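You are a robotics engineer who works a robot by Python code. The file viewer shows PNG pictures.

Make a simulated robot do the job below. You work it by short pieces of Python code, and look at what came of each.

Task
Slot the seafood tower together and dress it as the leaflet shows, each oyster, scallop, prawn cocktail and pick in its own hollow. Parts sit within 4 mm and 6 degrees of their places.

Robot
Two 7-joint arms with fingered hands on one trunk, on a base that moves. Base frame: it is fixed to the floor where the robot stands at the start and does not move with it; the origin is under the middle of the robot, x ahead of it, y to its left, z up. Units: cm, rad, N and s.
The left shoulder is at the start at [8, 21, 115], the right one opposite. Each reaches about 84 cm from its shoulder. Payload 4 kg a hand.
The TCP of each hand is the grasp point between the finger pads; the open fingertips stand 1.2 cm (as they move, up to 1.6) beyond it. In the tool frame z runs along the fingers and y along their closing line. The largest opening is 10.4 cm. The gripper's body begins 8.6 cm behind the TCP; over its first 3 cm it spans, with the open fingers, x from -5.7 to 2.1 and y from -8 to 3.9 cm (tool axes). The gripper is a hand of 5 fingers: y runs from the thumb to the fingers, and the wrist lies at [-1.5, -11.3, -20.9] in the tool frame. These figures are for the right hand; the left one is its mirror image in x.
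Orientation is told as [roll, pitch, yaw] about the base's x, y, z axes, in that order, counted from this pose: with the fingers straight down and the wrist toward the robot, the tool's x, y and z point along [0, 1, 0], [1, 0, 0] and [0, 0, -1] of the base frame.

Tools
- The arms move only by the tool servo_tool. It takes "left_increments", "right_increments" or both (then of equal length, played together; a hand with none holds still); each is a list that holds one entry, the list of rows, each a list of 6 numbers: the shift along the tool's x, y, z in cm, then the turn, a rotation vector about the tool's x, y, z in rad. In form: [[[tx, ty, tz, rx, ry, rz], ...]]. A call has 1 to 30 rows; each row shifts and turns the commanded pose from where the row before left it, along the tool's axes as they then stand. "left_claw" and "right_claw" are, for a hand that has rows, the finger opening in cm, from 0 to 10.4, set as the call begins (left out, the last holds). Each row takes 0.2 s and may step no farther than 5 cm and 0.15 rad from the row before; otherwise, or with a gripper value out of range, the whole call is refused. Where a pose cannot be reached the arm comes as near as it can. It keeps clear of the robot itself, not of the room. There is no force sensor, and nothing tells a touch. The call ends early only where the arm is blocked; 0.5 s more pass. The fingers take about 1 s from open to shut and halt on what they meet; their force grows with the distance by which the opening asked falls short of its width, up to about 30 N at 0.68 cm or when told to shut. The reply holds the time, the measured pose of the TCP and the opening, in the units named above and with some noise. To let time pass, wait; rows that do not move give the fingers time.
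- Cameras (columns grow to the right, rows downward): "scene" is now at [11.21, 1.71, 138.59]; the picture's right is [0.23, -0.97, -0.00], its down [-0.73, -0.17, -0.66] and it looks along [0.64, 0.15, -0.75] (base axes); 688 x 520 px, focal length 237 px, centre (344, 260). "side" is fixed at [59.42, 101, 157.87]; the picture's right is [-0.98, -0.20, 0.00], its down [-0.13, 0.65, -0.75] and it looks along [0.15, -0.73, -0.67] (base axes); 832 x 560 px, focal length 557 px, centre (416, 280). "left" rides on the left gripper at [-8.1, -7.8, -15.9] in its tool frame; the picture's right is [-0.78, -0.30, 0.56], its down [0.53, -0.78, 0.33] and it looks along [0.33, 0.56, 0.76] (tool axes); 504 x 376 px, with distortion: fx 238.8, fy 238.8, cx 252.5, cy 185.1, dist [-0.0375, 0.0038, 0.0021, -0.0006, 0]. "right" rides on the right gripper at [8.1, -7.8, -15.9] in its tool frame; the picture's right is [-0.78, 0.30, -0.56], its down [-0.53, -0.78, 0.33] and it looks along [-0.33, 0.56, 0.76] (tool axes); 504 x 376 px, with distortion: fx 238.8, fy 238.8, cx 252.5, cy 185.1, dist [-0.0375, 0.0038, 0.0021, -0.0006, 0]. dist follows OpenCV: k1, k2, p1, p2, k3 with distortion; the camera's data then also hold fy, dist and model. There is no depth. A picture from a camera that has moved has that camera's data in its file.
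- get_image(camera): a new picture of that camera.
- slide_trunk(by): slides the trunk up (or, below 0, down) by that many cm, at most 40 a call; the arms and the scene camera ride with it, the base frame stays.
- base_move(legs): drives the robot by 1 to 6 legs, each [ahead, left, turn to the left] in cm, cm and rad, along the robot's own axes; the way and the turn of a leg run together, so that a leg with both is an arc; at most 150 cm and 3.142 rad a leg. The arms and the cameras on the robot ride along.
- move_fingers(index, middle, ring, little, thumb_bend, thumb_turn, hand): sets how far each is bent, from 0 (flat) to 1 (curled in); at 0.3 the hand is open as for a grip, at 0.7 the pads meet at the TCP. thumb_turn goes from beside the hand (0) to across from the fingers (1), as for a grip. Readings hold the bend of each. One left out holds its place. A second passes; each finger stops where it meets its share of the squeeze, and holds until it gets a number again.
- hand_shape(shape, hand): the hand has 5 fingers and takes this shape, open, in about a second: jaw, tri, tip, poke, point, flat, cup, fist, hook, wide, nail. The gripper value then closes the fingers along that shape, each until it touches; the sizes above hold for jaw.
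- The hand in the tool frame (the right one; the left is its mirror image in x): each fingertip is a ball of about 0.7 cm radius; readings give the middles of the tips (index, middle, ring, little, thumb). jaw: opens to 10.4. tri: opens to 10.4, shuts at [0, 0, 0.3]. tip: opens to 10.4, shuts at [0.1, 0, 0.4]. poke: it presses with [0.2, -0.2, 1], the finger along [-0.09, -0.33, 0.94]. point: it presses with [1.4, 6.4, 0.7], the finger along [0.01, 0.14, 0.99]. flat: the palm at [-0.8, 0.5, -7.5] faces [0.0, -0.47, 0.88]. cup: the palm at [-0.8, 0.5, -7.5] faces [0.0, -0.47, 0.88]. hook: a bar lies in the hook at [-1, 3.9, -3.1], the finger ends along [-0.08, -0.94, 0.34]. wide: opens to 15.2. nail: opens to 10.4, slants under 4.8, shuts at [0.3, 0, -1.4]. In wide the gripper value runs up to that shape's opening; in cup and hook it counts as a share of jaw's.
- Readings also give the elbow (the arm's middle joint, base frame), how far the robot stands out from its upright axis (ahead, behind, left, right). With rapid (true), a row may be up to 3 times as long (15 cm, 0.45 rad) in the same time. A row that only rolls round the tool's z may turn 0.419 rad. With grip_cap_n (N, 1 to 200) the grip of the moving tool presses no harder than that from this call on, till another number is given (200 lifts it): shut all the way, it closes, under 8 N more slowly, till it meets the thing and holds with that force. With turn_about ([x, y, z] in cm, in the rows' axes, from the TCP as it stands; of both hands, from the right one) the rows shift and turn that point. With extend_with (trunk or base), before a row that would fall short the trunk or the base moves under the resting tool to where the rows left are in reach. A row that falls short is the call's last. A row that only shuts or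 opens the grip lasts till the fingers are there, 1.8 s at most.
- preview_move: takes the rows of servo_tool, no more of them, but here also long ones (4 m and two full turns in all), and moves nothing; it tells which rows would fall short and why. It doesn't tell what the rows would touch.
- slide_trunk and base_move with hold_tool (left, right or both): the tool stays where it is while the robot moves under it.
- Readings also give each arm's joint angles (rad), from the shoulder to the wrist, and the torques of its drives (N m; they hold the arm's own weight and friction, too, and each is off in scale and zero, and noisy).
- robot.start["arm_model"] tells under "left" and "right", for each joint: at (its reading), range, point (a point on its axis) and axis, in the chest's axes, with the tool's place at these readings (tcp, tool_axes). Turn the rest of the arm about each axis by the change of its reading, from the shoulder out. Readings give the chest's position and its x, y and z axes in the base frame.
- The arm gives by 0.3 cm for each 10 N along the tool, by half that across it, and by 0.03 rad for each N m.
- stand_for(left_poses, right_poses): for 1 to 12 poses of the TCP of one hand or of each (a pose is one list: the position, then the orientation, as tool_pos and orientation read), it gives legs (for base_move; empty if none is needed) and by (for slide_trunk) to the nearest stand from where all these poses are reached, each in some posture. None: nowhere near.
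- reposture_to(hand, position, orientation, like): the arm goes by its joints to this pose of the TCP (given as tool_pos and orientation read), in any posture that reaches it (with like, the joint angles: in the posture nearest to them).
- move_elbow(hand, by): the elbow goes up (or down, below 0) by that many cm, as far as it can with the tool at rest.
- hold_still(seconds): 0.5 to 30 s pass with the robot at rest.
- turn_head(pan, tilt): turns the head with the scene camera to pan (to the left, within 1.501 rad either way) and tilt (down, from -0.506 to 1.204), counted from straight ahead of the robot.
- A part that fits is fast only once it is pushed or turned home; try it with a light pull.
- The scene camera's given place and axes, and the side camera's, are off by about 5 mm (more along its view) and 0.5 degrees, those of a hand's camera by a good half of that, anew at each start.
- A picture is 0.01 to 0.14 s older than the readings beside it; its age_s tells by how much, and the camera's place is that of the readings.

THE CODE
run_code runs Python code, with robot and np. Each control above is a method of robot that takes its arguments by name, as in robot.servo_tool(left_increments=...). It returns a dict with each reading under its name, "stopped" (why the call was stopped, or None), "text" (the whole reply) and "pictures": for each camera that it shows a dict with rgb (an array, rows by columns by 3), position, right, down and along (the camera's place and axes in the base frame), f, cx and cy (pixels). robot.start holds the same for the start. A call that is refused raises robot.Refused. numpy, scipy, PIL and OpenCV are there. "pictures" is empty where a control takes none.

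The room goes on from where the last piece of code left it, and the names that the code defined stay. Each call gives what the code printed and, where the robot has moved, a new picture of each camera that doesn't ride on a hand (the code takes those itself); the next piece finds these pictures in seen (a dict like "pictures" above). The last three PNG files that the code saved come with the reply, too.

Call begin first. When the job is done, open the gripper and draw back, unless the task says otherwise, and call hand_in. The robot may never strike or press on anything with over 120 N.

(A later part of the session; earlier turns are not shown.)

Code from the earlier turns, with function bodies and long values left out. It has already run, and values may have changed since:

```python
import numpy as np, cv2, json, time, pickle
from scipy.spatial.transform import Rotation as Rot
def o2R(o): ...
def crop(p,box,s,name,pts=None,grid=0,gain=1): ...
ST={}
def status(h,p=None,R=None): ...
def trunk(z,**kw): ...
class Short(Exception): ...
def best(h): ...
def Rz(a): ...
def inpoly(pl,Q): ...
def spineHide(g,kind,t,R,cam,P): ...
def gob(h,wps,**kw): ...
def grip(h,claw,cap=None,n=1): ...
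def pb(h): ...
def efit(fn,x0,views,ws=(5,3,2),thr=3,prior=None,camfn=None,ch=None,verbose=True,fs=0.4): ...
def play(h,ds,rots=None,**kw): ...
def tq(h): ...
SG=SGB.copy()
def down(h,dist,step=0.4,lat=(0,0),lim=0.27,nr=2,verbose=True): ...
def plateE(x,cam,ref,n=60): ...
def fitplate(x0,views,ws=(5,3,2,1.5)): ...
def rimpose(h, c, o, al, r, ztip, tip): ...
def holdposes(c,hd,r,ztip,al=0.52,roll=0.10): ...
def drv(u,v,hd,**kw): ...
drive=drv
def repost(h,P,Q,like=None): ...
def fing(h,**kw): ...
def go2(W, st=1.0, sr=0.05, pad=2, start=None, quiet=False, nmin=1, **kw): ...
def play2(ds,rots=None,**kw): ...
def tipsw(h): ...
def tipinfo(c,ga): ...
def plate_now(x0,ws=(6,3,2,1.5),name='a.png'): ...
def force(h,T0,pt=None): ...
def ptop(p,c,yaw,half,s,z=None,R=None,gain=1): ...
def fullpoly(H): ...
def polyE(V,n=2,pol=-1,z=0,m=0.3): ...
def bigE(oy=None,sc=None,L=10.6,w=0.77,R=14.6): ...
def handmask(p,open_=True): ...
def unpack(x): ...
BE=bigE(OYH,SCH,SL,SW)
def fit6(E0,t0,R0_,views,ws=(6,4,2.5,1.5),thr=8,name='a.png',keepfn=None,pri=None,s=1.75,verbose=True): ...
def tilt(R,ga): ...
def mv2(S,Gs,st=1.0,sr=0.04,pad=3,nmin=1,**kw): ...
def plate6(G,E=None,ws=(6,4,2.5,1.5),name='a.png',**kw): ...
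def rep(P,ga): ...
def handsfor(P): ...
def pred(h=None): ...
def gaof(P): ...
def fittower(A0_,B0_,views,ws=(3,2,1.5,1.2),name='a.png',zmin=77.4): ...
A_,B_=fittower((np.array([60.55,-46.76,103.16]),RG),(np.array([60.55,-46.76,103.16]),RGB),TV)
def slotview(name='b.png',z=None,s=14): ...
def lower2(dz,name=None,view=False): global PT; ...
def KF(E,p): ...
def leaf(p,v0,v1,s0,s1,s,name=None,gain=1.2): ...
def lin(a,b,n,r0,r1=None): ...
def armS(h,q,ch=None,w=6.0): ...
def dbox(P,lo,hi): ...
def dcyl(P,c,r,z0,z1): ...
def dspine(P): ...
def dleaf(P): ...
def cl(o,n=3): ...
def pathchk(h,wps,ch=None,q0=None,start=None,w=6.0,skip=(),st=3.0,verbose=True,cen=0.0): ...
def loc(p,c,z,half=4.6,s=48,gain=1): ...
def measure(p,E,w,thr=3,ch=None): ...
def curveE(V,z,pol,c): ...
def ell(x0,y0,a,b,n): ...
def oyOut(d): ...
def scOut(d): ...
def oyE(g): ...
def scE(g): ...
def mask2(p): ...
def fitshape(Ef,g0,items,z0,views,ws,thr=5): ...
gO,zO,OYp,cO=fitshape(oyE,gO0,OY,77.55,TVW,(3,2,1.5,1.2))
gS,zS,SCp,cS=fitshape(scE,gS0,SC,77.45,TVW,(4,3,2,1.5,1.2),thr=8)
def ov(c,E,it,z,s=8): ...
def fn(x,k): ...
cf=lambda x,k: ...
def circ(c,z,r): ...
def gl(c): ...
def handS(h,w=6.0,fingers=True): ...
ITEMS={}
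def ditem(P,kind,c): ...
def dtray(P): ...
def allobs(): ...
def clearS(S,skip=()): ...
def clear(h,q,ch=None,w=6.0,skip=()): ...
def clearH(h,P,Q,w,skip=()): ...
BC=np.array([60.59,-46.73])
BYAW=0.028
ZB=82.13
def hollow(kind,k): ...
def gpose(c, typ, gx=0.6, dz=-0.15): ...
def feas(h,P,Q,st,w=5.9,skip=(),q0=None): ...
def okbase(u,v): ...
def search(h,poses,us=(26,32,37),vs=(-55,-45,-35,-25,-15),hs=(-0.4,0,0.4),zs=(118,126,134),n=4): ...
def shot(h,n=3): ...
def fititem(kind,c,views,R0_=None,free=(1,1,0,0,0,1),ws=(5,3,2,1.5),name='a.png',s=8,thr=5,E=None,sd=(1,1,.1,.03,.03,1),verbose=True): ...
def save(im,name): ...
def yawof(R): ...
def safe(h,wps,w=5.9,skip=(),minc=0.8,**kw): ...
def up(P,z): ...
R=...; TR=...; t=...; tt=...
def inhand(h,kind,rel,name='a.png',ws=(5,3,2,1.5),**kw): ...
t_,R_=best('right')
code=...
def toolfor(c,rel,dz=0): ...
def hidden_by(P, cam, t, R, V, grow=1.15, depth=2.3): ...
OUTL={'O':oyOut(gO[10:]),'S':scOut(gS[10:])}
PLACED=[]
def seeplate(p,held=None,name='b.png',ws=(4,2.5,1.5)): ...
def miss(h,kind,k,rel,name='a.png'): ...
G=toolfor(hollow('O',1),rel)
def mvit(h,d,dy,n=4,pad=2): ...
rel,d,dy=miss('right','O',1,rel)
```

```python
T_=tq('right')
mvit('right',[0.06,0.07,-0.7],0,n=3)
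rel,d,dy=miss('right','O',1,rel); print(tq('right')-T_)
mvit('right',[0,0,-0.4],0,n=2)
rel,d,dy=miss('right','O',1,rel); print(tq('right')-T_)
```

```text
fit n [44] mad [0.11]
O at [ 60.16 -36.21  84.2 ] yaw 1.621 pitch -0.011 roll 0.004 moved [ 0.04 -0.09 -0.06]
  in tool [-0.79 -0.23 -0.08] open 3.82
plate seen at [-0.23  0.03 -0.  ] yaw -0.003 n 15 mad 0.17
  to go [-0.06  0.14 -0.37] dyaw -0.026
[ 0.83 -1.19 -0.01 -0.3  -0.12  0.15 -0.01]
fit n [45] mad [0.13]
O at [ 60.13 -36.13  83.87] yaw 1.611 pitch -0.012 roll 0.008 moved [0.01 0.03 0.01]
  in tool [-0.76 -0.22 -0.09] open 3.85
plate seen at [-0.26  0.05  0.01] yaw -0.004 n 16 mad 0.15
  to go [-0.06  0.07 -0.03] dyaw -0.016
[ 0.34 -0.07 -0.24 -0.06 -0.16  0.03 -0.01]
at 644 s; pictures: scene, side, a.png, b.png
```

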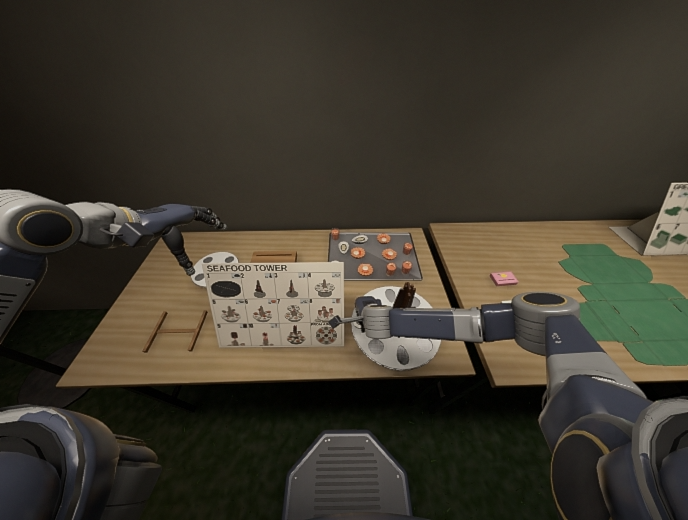

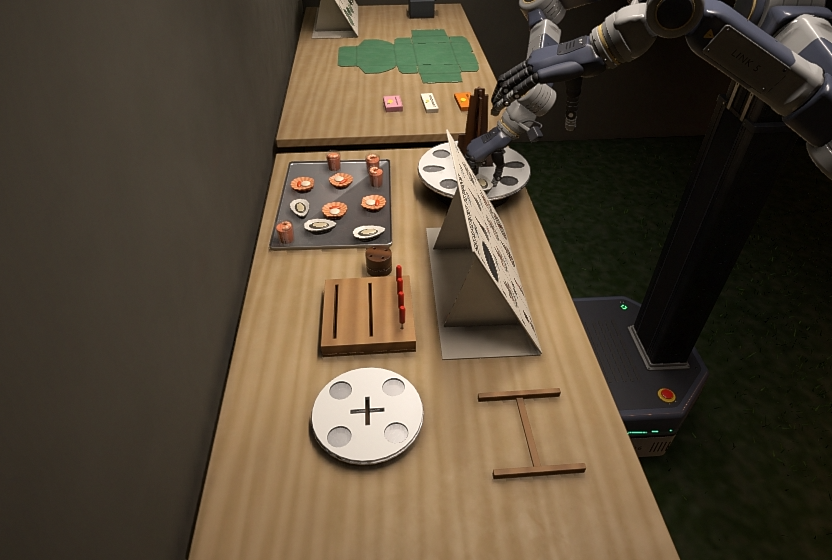

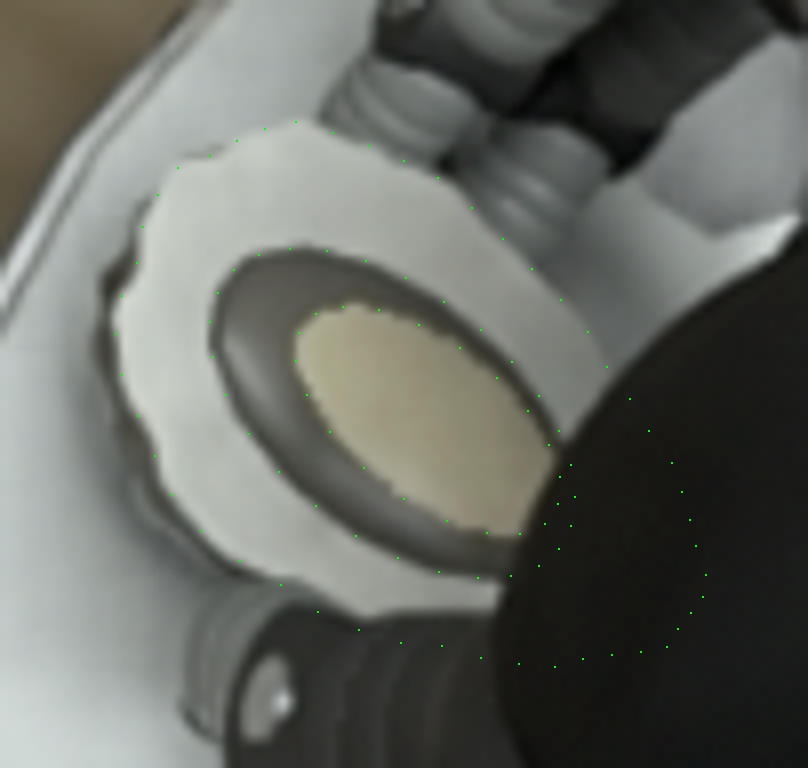

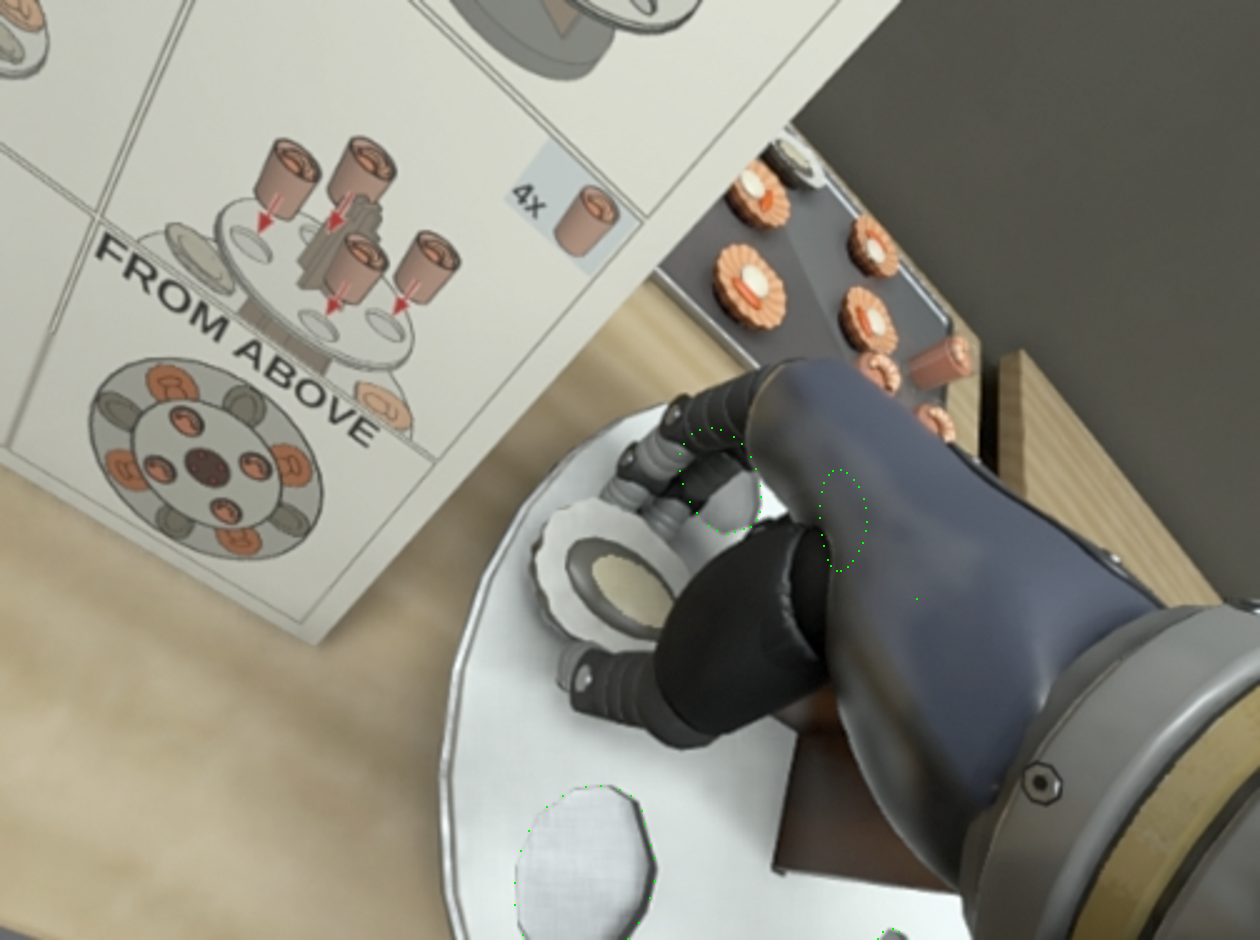

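```python
mvit('right',[0,0,-0.22],0,n=2)
rel,d,dy=miss('right','O',1,rel,name=None); print(tq('right')-T_); pb('right')
```

```text
fit n [46] mad [0.11]
O at [ 60.12 -36.17  83.67] yaw 1.600 pitch -0.012 roll 0.006 moved [ 0.02  0.01 -0.03]
  in tool [-0.75 -0.2  -0.06] open 3.86
plate seen at [-0.28  0.02 -0.  ] yaw -0.003 n 14 mad 0.11
  to go [-0.07  0.08  0.15] dyaw -0.005
[ 0.49 -0.67 -0.26 -0.26 -0.09  0.11 -0.05]
right best [ 60.27 -35.41  83.61] [-0.0127, 0.016, 0.073]
at 645 s; pictures: scene, side, b.png
```

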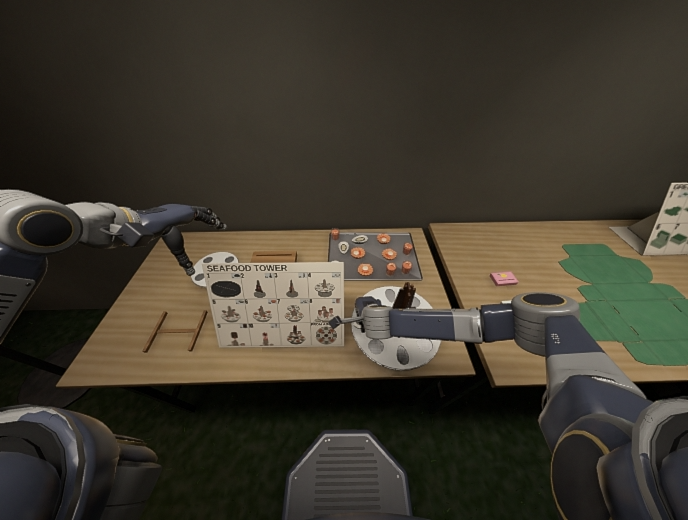

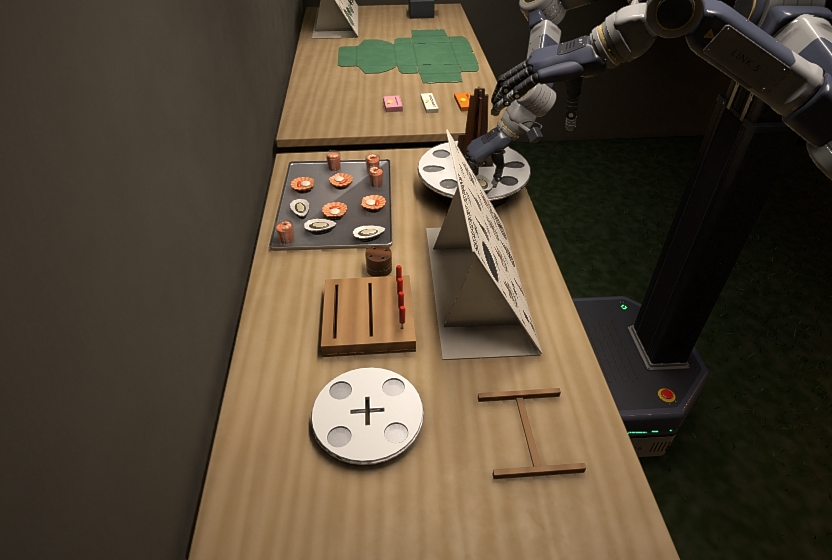

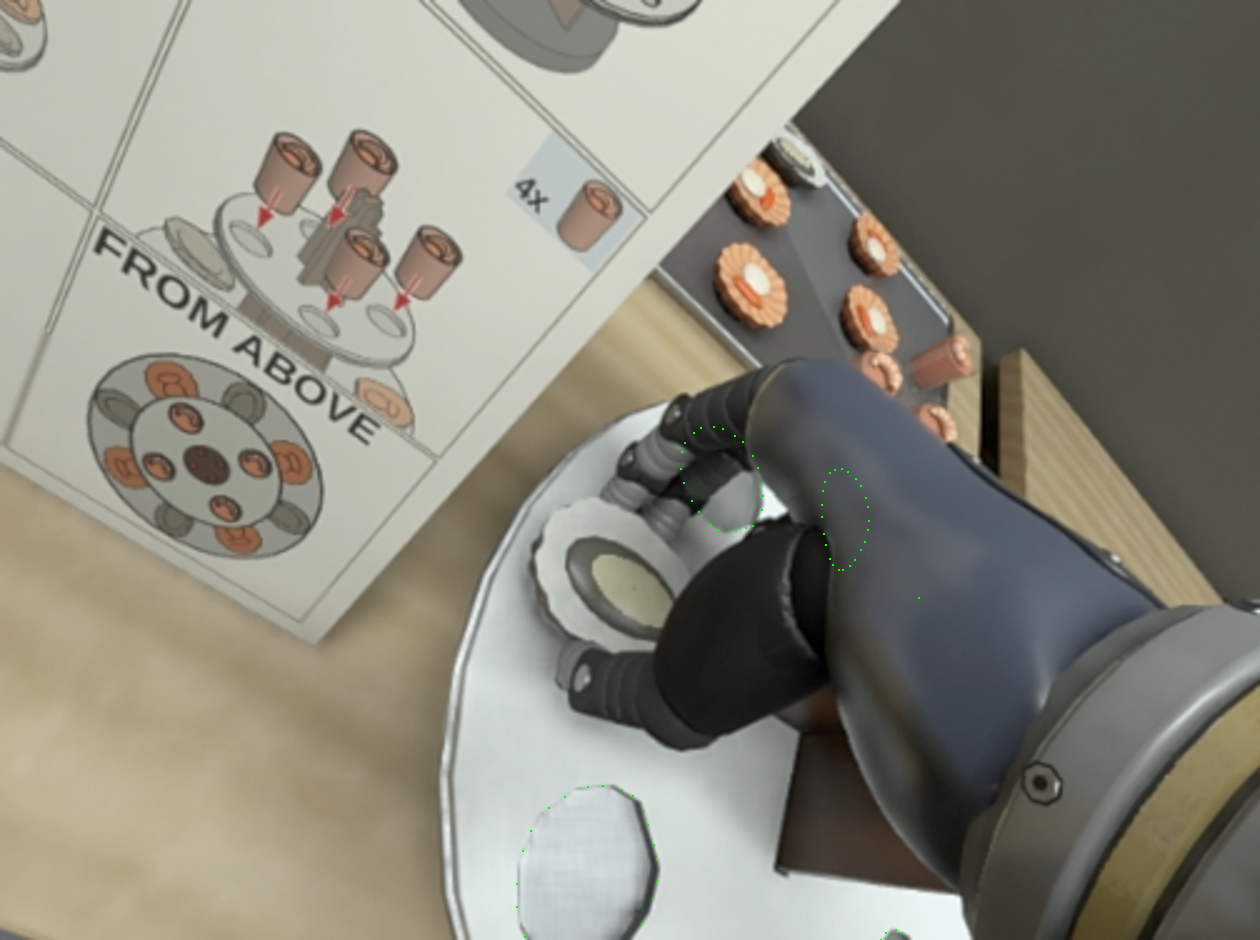

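```python
mvit('right',[0,0,-0.12],0,n=1); print(tq('right')-T_)
grip('right',6.0,7,2)
rel2,d,dy=miss('right','O',1,rel,name=None)
play('right',[[0,0,0.5]]*5+[[0,0,1.0]]*4+[[0,0,0]]*2)
def seated(h,kind,k,name='a.png'):
    p=shot(h); c=hollow(kind,k); t,R=fititem(kind,c-[0,0,0.2,0],[p],free=(1,1,1,1,1,1),sd=(1,1,.5,.1,.1,1),name=name,ws=(7,4,2.5,1.5)); pt,pR=seeplate(p,(kind,t,R))
    l=Rz(k*np.pi/2+(np.pi/4 if kind=='S' else 0)).T@pR.T; o=l@(t-pt); e=Rot.from_matrix(l@R).as_euler('ZYX'); print('SEAT radial %.2f tang %.2f height %.2f | yaw %.3f pitch %.3f roll %.3f'%(*o,*e)); return t,R
t,R=seated('right','O',1)
```

```text
[ 0.17 -0.97 -0.32 -0.13 -0.06  0.11 -0.03]
right open 6.05 tips [[0.87, 3.66, 0.39], [-0.94, 3.82, 0.42], [-2.57, -0.71, -5.59], [-3.6, -0.86, -6.18], [-0.02, -3.98, 0.35]] bend [0.47, 0.46, 0.95, 0.97, 0.47, 0.99]
fit n [59] mad [0.09]
O at [ 60.09 -36.04  83.51] yaw 1.616 pitch 0.013 roll -0.018 moved [-0.07  0.07 -0.03]
  in tool [-0.67 -0.27 -0.03] open 6.05
plate seen at [-0.18  0.01  0.01] yaw 0.000 n 14 mad 0.12
  to go [ 0.02 -0.05  0.33] dyaw -0.017
fit n [77] mad [0.1]
O at [ 60.12 -35.98  83.44] yaw 1.621 pitch 0.011 roll -0.005 moved [-0.17  0.12 -0.19]
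plate seen at [-0.19  0.1   0.05] yaw -0.004 n 54 mad 0.13
SEAT radial 10.65 tang 0.02 height 1.25 | yaw 0.027 pitch 0.011 roll -0.005
at 649 s; pictures: scene, side, a.png, b.png
```

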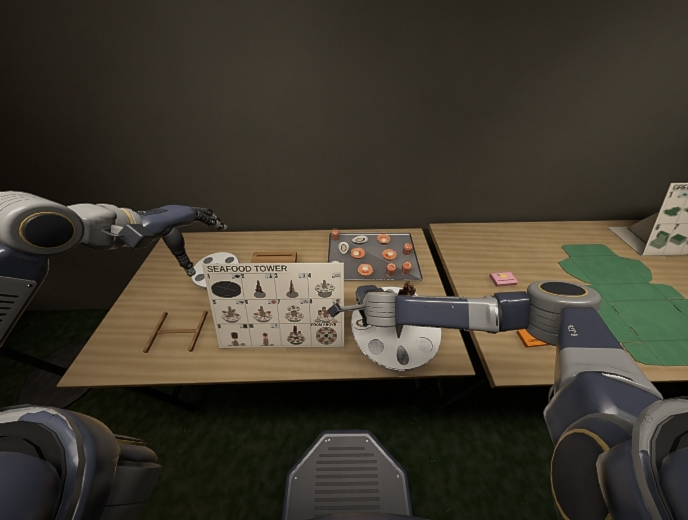

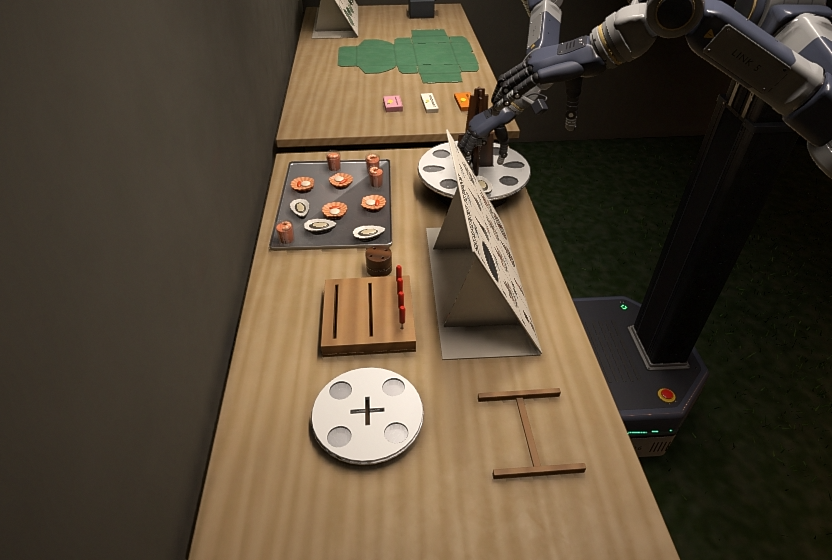

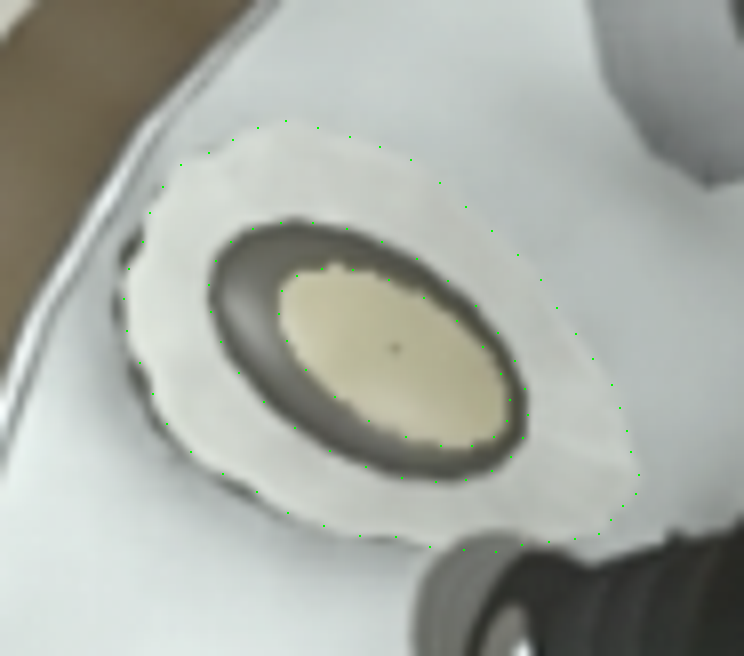

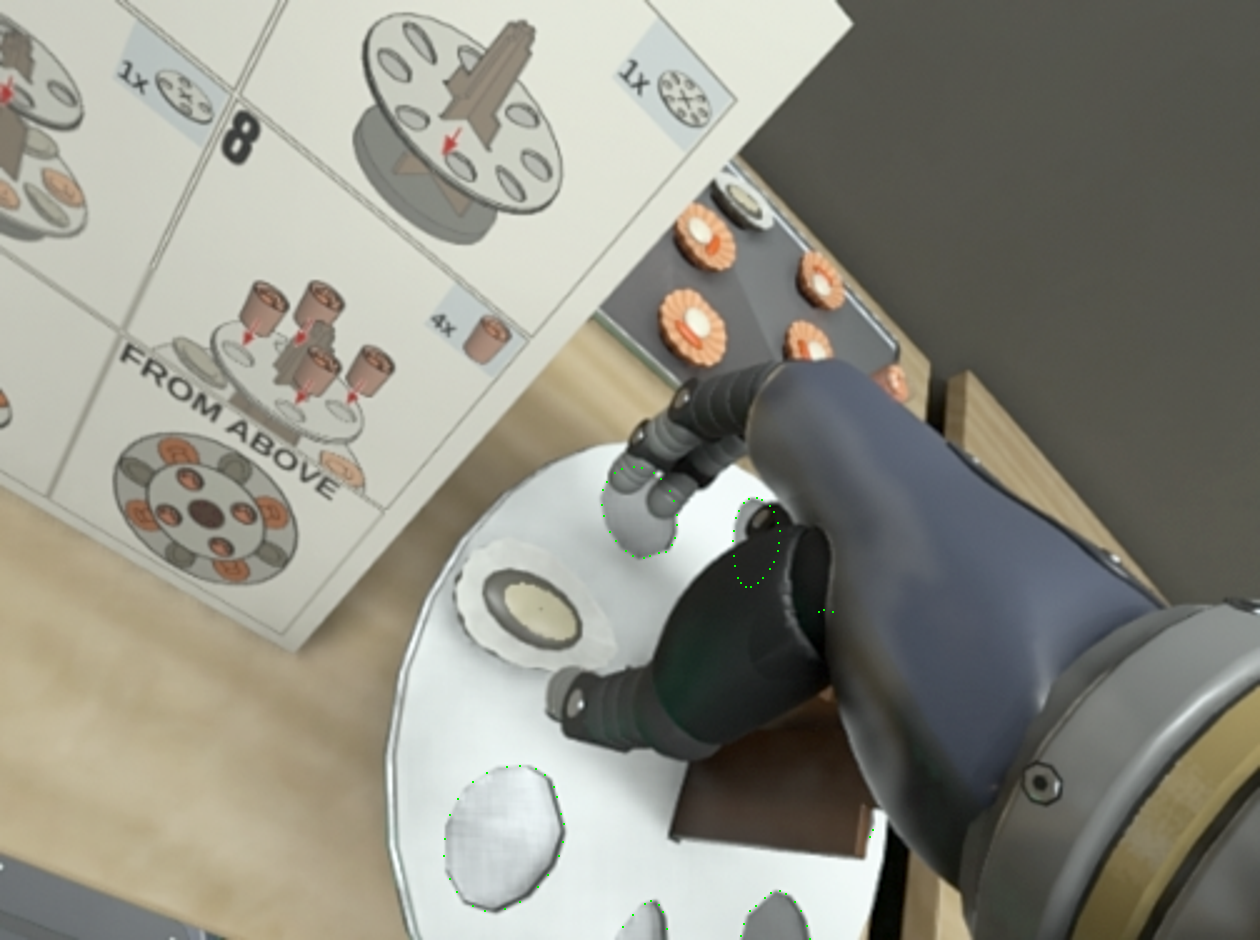

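```python
code='''
def hollow(kind,k):
    a=BYAW+k*np.pi/2+(np.pi/4 if kind=='S' else 0); r=10.63 if kind=='O' else 10.95
    return np.array([BC[0]+r*np.cos(a),BC[1]+r*np.sin(a),ZB+1.36,a])
def pick(h,key,typ,gx=0.7,dz=-0.15,w=6.2,cap=7,via=(),dy=0,gp=None):
    kind=key[0]; c=ITEMS[key].copy(); gp=(lambda c:gpose(c,typ,gx,dz)) if gp is None else gp
    def GG(c):
        P,Q=gp(c); return P+Q[:,1]*dy,Q
    G=GG(c); print('grasp clear',cl(clearH(h,*G,w,(key,)),3))
    safe(h,list(via)+[(up(G[0],92),G[1]),(up(G[0],83),G[1])],w=w,pad=2,claw=w,quiet=True)
    for z in(79.3,None):
        p=shot(h); t,R=fititem(kind,c,[p],ws=(7,4,2.5,1.5)); mv=np.linalg.norm(t[:2]-c[:2])
        if mv>0.6 or len(efit.r[0])<35 or np.median(np.abs(efit.r[0]))>0.3: crop(p,None,2,'b.png'); raise Short('item not where expected')
        c=np.r_[t,yawof(R)]; ITEMS[key]=c; G=GG(c)
        if z: gob(h,[(up(G[0],z),G[1])],st=0.6,pad=2,quiet=True)
    tt,TR=p['tool']; d=G[0]-tt; print('to go',d)
    if np.linalg.norm(d[:2])>0.2: mvit(h,[d[0],d[1],0],0,n=1); d[:2]=0
    if not down(h,-d[2],step=0.65,lat=d[:2]): raise Short('contact')
    p=shot(h); t,R=fititem(kind,c,[p]); tt,TR=p['tool']; rel=((t-tt)@TR,TR.T@R); print('item in tool',rel[0])
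    if np.linalg.norm(t[:2]-c[:2])>0.4: raise Short('item moved')
    grip(h,0,cap,2); rel=inhand(h,kind,rel,name=None,ws=(8,5,3,2,1.5))
    play(h,[[0,0,0.4]]*4+[[0,0,0.8]]*6+[[0,0,0]]*2); rel=inhand(h,kind,rel); ITEMS.pop(key)
    return rel
def place(h,kind,k,rel,w=6.0,via=(),zh=112,minc=0.8,wh=4.3):
    G=toolfor(hollow(kind,k),rel)
    safe(h,list(via)+[(up(G[0],zh),G[1]),(up(G[0],92),G[1])],w=wh,pad=1,quiet=True,minc=minc)
    safe(h,[(G[0]+[0,0,3.2],G[1])],w=wh,st=1.0,pad=2,minc=minc)
    rel,d,dy=miss(h,kind,k,rel)
    if np.linalg.norm(d[:2])>0.8 or abs(dy)>0.1: raise Short('large miss')
    mvit(h,d+[0,0,1.3],dy); rel,d,dy=miss(h,kind,k,rel)
    for i in range(3):
        if np.linalg.norm(d[:2])<0.14 and abs(dy)<0.025: break
        mvit(h,np.r_[d[:2],d[2]+1.05],dy*(abs(dy)>0.012),n=2); rel,d,dy=miss(h,kind,k,rel)
    else: raise Short('cannot align')
    T_=tq(h); mvit(h,np.r_[d[:2]*0.7,d[2]+0.45],0,n=3); rel,d,dy=miss(h,kind,k,rel,name=None); print('  dtq',tq(h)-T_)
    if d[2]<-0.65 or np.linalg.norm(d[:2])>0.25: raise Short('did not enter')
    mvit(h,np.r_[d[:2]*0.5,d[2]+0.06],0,n=2); rel,d,dy=miss(h,kind,k,rel,name=None); print('  dtq',tq(h)-T_)
    if d[2]<-0.3: raise Short('not down')
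    grip(h,w,7,2)
    play(h,[[0,0,0.5]]*5+[[0,0,1.0]]*4+[[0,0,0]]*2)
    t,R=seated(h,kind,k); PLACED.append((kind,t,R)); ITEMS[kind+'p%d'%k]=hollow(kind,k)
'''
open('/workdir/g3.py','w').write(code); exec(code)
PLACED.append(('O',t,R)); ITEMS['Op1']=hollow('O',1)
t_,R_=best('right'); safe('right',[(up(t_,114),R_)],quiet=True)
drive(37,-37,0.2); trunk(124)
rel=pick('right','O3',-1,dz=-0.1)
```

```text
path err 0.00 margin 0.48 spine 3.4 leaf 3.4 Op1 8.0 big 9.3 q [ 0.5   1.6  -1.45  1.89  1.03 -1.52  1.3 ]
robot [ 36.88 -36.89   0.2  131.84]
robot [ 36.87 -36.87   0.2  124.15]
grasp clear tray 0.1 table 1.4 S2 1.9
path err 0.00 margin 0.55 wall 3.7 O3 4.6 S2 5.3 tray 5.6 q [ 0.4   1.1  -1.5   0.88  0.78 -0.76  0.64]
fit n [88] mad [0.12]
O at [105.62 -37.63  77.5 ] yaw -1.300 pitch -0.000 roll 0.000 moved [-0.04  0.05  0.  ]
fit n [85] mad [0.15]
O at [105.65 -37.61  77.5 ] yaw -1.294 pitch -0.000 roll 0.000 moved [0.03 0.03 0.  ]
to go [-0.04  0.14 -1.77]
down to 77.55 [-0.03  0.08  0.15] [-0.47 -0.55  0.   -0.63  0.07  0.07  0.01]
fit n [78] mad [0.19]
O at [105.56 -37.58  77.5 ] yaw -1.296 pitch -0.000 roll 0.000 moved [-0.09  0.03  0.  ]
item in tool [0.72 0.   0.05]
right open 3.81 tips [[0.92, 2.59, 0.33], [-0.75, 2.58, 0.34], [-2.4, -0.7, -6.07], [-3.53, -0.79, -6.73], [0.0, -3.0, 0.3]] bend [0.55, 0.56, 0.99, 1.0, 0.54, 1.0]
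fit n [67] mad [0.09]
O at [105.36 -37.67  77.54] yaw -1.322 pitch -0.020 roll 0.008 moved [-0.2  -0.1   0.02]
  in tool [ 0.68 -0.21  0.03] open 3.81
fit n [66] mad [0.1]
O at [105.41 -37.67  83.88] yaw -1.305 pitch -0.023 roll -0.007 moved [0.   0.   0.02]
  in tool [ 0.68 -0.21  0.01] open 3.84
at 669 s; pictures: scene, side, a.png
```

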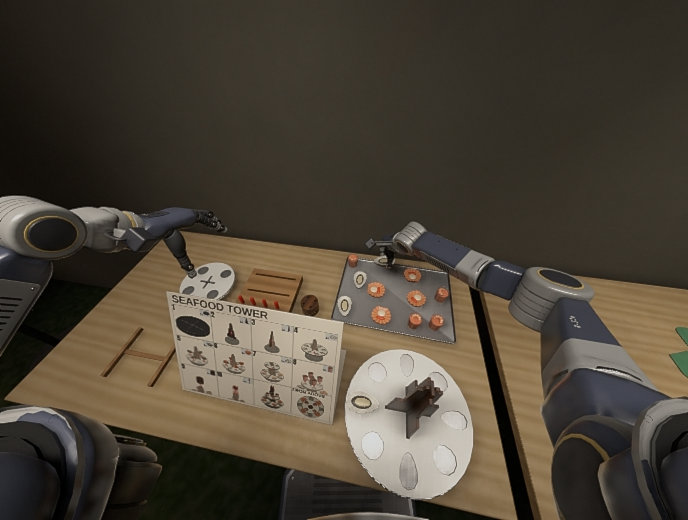

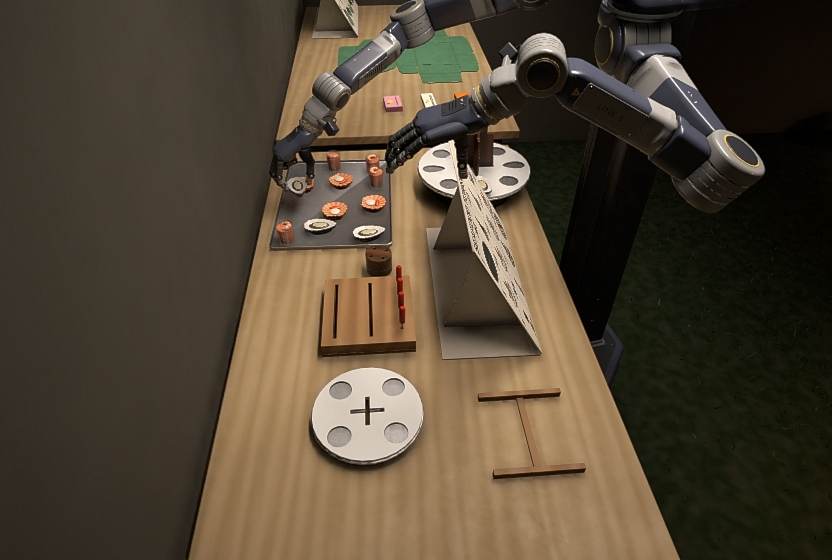

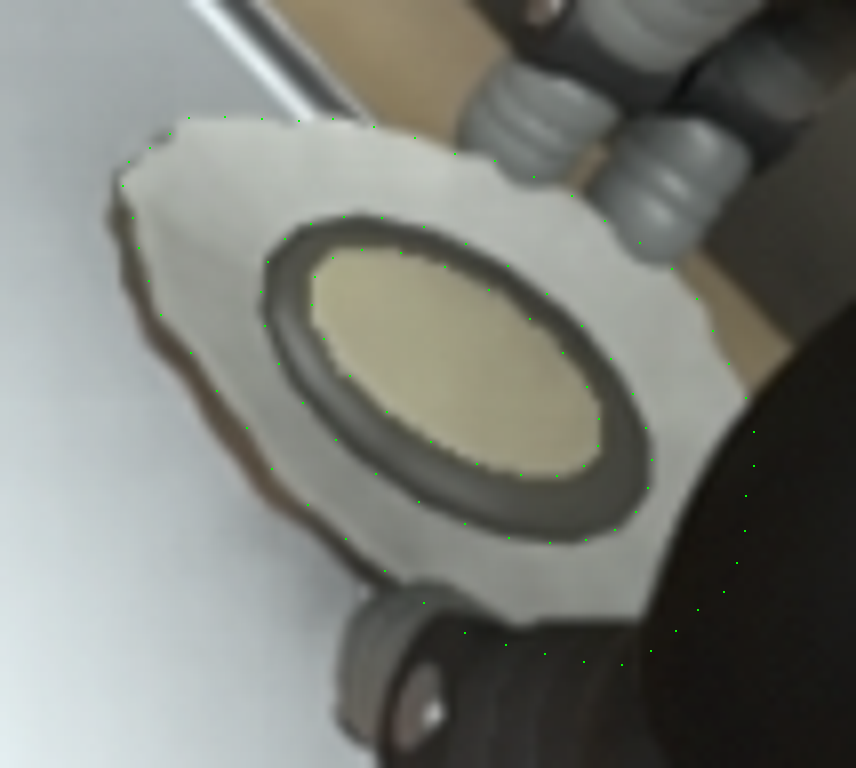

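```python
t_,R_=best('right'); safe('right',[(np.array([98,-42,96.]),R_),(np.array([86,-55,110.]),o2R([0,0,0.05]))],w=4.2,pad=1,quiet=True)
trunk(131); drive(13,-37,0.0); status('left')
place('right','O',3,rel)
```

```text
path err 0.00 margin 0.49 wall 5.9 S2 8.2 tray 9.3 C1 10.0 q [ 1.26  1.58 -1.27  2.07  1.2  -1.45  0.94]
robot [ 36.88 -37.1    0.2  130.85]
robot [ 12.98 -37.09  -0.   130.86]
left pos [ 59.96  -7.18 116.96] ori [-0.1, -0.199, -0.298] open 10.34 q [ 1.47  1.29 -1.19  1.93  1.44 -1.16  0.11] elb [ 22.03  12.56 121.84] t 677
path err 0.00 margin 0.50 spine 5.7 big 8.7 table 16.0 Op1 18.5 q [ 1.16  0.99 -1.85  1.79  0.46 -0.99  0.89]
path err 0.00 margin 0.63 big 3.4 spine 4.3 table 10.7 Op1 16.9 q [ 1.17  0.89 -1.93  1.67  0.35 -0.87  0.9 ]
right pos [ 61.14 -57.83  86.86] ori [0.026, -0.003, 0.034] open 3.88 err [0.02 0.2  0.17] 0.006 q [ 1.14  0.96 -1.98  1.68  0.35 -0.85  0.99] elb [ 29.2  -81.48 114.54] t 681
fit n [60] mad [0.09]
O at [ 60.97 -57.3   86.77] yaw -1.569 pitch -0.046 roll 0.009 moved [ 0.06 -0.07 -0.07]
  in tool [ 0.61 -0.15  0.08] open 3.88
plate seen at [-0.11  0.03 -0.02] yaw -0.003 n 55 mad 0.21
  to go [-0.22 -0.02 -3.29] dyaw 0.024
fit n [64] mad [0.12]
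O at [ 60.82 -57.39  84.69] yaw -1.556 pitch -0.056 roll 0.014 moved [ 0.02 -0.02 -0.05]
  in tool [ 0.59 -0.13  0.13] open 3.88
plate seen at [-0.08  0.01 -0.04] yaw -0.003 n 50 mad 0.20
  to go [-0.05  0.04 -1.25] dyaw 0.010
fit n [64] mad [0.11]
O at [ 60.76 -57.38  83.95] yaw -1.556 pitch -0.059 roll 0.017 moved [ 0.01 -0.01 -0.02]
  in tool [ 0.58 -0.12  0.16] open 3.88
plate seen at [-0.18  0.02  0.  ] yaw -0.000 n 50 mad 0.21
  to go [-0.05  0.04 -0.46] dyaw 0.013
  dtq [-0.05  0.97 -0.32 -0.18  0.07 -0.04 -0.03]
fit n [64] mad [0.1]
O at [ 60.7  -57.33  83.48] yaw -1.561 pitch -0.058 roll 0.017 moved [ 0.01 -0.   -0.01]
  in tool [ 0.58 -0.11  0.16] open 3.88
plate seen at [-0.12  0.03 -0.05] yaw -0.003 n 48 mad 0.21
  to go [ 0.03  0.01 -0.04] dyaw 0.015
  dtq [-0.21  0.22 -0.37  0.26  0.08 -0.05 -0.03]
right open 5.99 tips [[0.92, 3.66, 0.34], [-0.92, 3.69, 0.37], [-2.51, -0.7, -5.6], [-3.66, -0.87, -6.31], [-0.01, -3.84, 0.29]] bend [0.47, 0.47, 0.95, 0.97, 0.47, 1.0]
fit n [84] mad [0.1]
O at [ 60.69 -57.25  83.55] yaw -1.544 pitch -0.007 roll 0.002 moved [-0.2   0.11  0.26]
plate seen at [-0.11  0.1   0.02] yaw -0.001 n 51 mad 0.21
SEAT radial 10.63 tang -0.07 height 1.40 | yaw -0.000 pitch -0.006 roll 0.003
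at 689 s; pictures: scene, side, a.png, b.png
```

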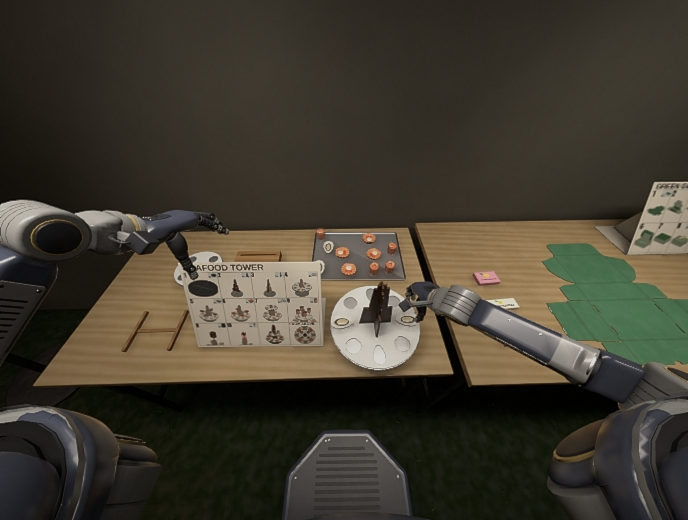

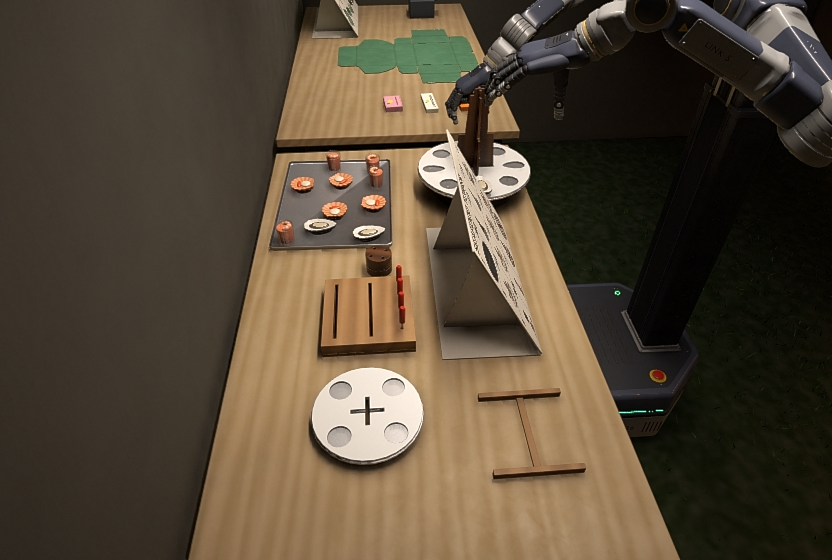

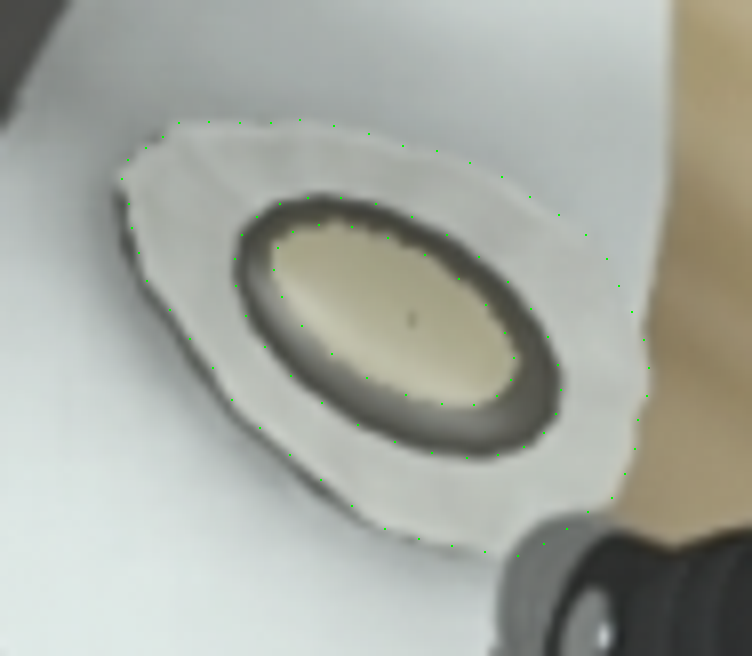

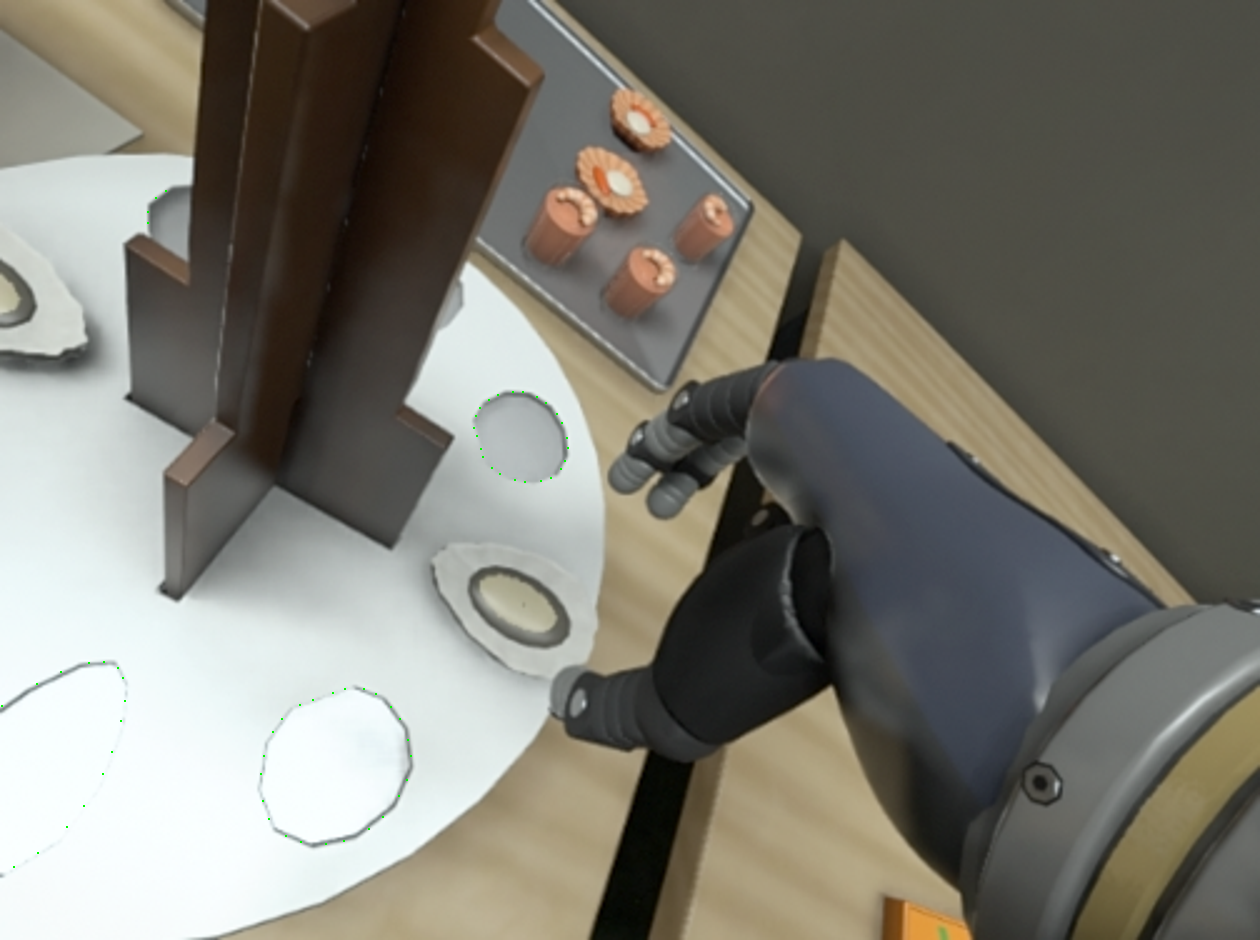

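```python
t_,R_=best('right'); safe('right',[(up(t_,114),R_)],quiet=True)
t_,R_=best('left'); gob('left',[(t_+[0,0,9],R_)])
for k,typ,h in(('O2',-1,'right'),('O1',-1,'right'),('O1',1,'right'),('O1',1,'left'),('O1',-1,'left')):
    G=gpose(ITEMS[k],typ,0.7); print(k,typ,h,cl(clearH(h,*G,6.0,(k,))))
    s=1 if h=='right' else -1
    o=search(h,[G],us=(30,37),vs=((-37,-20,0) if h=='right' else(-37,-25,-10)),hs=(-0.6,0,0.6),zs=(120,128),n=2)
for k,typ,h in((0,-1,'right'),(2,-1,'right'),(2,1,'right'),(2,1,'left'),(2,-1,'left')):
    G=gpose(hollow('O',k),typ,0.7); print('H',k,typ,h,cl(clearH(h,*G,6.0,('big',))))
    o=search(h,[G],us=(0,15),vs=(-70,-45,-20),hs=(-0.6,0,0.6),zs=(132,),n=2)
```

```text
path err 0.00 margin 0.57 spine 5.9 Op3 8.7 big 9.9 table 17.2 q [ 1.06  1.47 -1.35  1.98  1.1  -1.37  0.86]
left pos [ 60.01  -7.34 126.19] ori [-0.1, -0.199, -0.298] open 10.34 err [ 0.05 -0.2   0.24] 0.001 q [ 1.39  1.52 -0.98  1.83  1.64 -1.3   0.18] elb [ 24.21  13.71 127.93] t 692
O2 -1 right C1 0.1 S2 0.9 tray 1.0
  (37, -37, 0.6, 120) 8.0 | m 0.82 spine 6.4 [ 0.89  1.06 -1.5   0.86  1.76 -1.   -1.24]
  (37, -37, 0.6, 128) 8.0 | m 0.52 wall 8.5 [ 0.74  0.94 -1.4   0.55  1.81 -0.95 -1.49]
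O1 -1 right tray 0.0 table 1.4 K 2.5
  (30, -37, 0.6, 128) 8.0 | m 0.66 spine 6.6 [ 0.74  0.92 -1.48  0.7   1.78 -0.96 -1.48]
  (37, -37, 0.6, 120) 8.0 | m 0.83 spine 7.0 [ 1.03  1.05 -1.74  1.31  1.66 -0.88 -1.03]
O1 1 right tray 0.2 table 1.4 K 3.3
  (37, -20, 0.6, 120) 4.6 | m 0.11 leaf 5.4 [ 0.96  1.02 -1.82  1.49  0.73 -1.89  2.65]
  (37, -37, 0.6, 120) 4.3 | m 0.11 spine 4.5 [ 0.3   1.06 -1.57  0.99  0.89 -1.89  2.73]
O1 1 left tray 0.2 table 1.4 K 3.3
  (30, -37, -0.6, 128) 7.2 | m 0.45 leaf 3.8 [ 1.35  1.15 -2.11  0.99 -0.82  0.72  1.53]
  (30, -25, -0.6, 128) 6.9 | m 0.34 leaf 6.8 [ 1.04  1.2  -2.22  1.04 -0.67  0.48  1.72]
O1 -1 left tray 0.0 table 1.4 K 2.5
  (37, -37, 0, 128) 3.6 | m 0.35 leaf 0.2 [-0.25  0.94 -1.11  0.38  0.49 -1.64  2.46]
  (30, -25, -0.6, 128) 2.6 | m 0.28 leaf -0.3 [ 0.3   0.88 -1.05  0.51  0.44 -1.73  2.56]
H 0 -1 right spine 3.8 table 7.3 Op1 8.7
  (15, -70, 0.6, 132) 8.0 | m 0.64 spine 10.3 [ 0.44  0.98 -1.49  0.68  1.72 -0.74 -1.06]
  (15, -45, 0.6, 132) 7.5 | m 0.40 spine 10.3 [ 1.15  1.22 -2.17  1.09 -0.77  0.67  1.58]
H 2 -1 right spine 3.9 table 7.3 Op3 8.7
  (0, -20, 0, 132) 6.7 | m 0.32 spine 10.4 [ 0.57  0.77 -1.46  1.12  0.26 -1.69  2.18]
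  (0, -45, 0, 132) 6.4 | m 0.29 spine 10.3 [-0.39  0.94 -1.13  0.5   0.48 -1.71  2.46]
H 2 1 right spine 1.2 Op1 7.3 table 7.3
  (0, -70, 0.6, 132) 8.0 | m 0.81 spine 8.2 [ 0.61  0.97 -1.75  1.07  1.51 -0.59 -0.66]
  (0, -45, 0, 132) 8.0 | m 0.88 spine 8.2 [ 0.38  0.93 -1.58  0.91  1.72 -0.91 -1.31]
H 2 1 left spine 3.8 table 7.3 Op1 8.7
  (15, -45, -0.6, 132) 6.4 | m 0.29 spine 10.3 [ 1.58 -0.7  -1.3   1.5  -1.26 -1.65  2.07]
  (0, -70, 0, 132) 6.1 | m 0.26 spine 10.3 [ 0.4   0.77 -1.39  1.05  0.3  -1.75  2.29]
H 2 -1 left spine 1.2 Op3 7.3 table 7.3
  (0, -70, 0, 132) 8.0 | m 0.84 spine 8.3 [ 0.82  0.95 -1.57  0.88  1.76 -1.16 -1.67]
  (0, -45, 0, 132) 8.0 | m 0.86 spine 8.3 [ 0.27  0.94 -1.58  0.9   1.7  -0.82 -1.17]
at 692 s; pictures: scene, side
```

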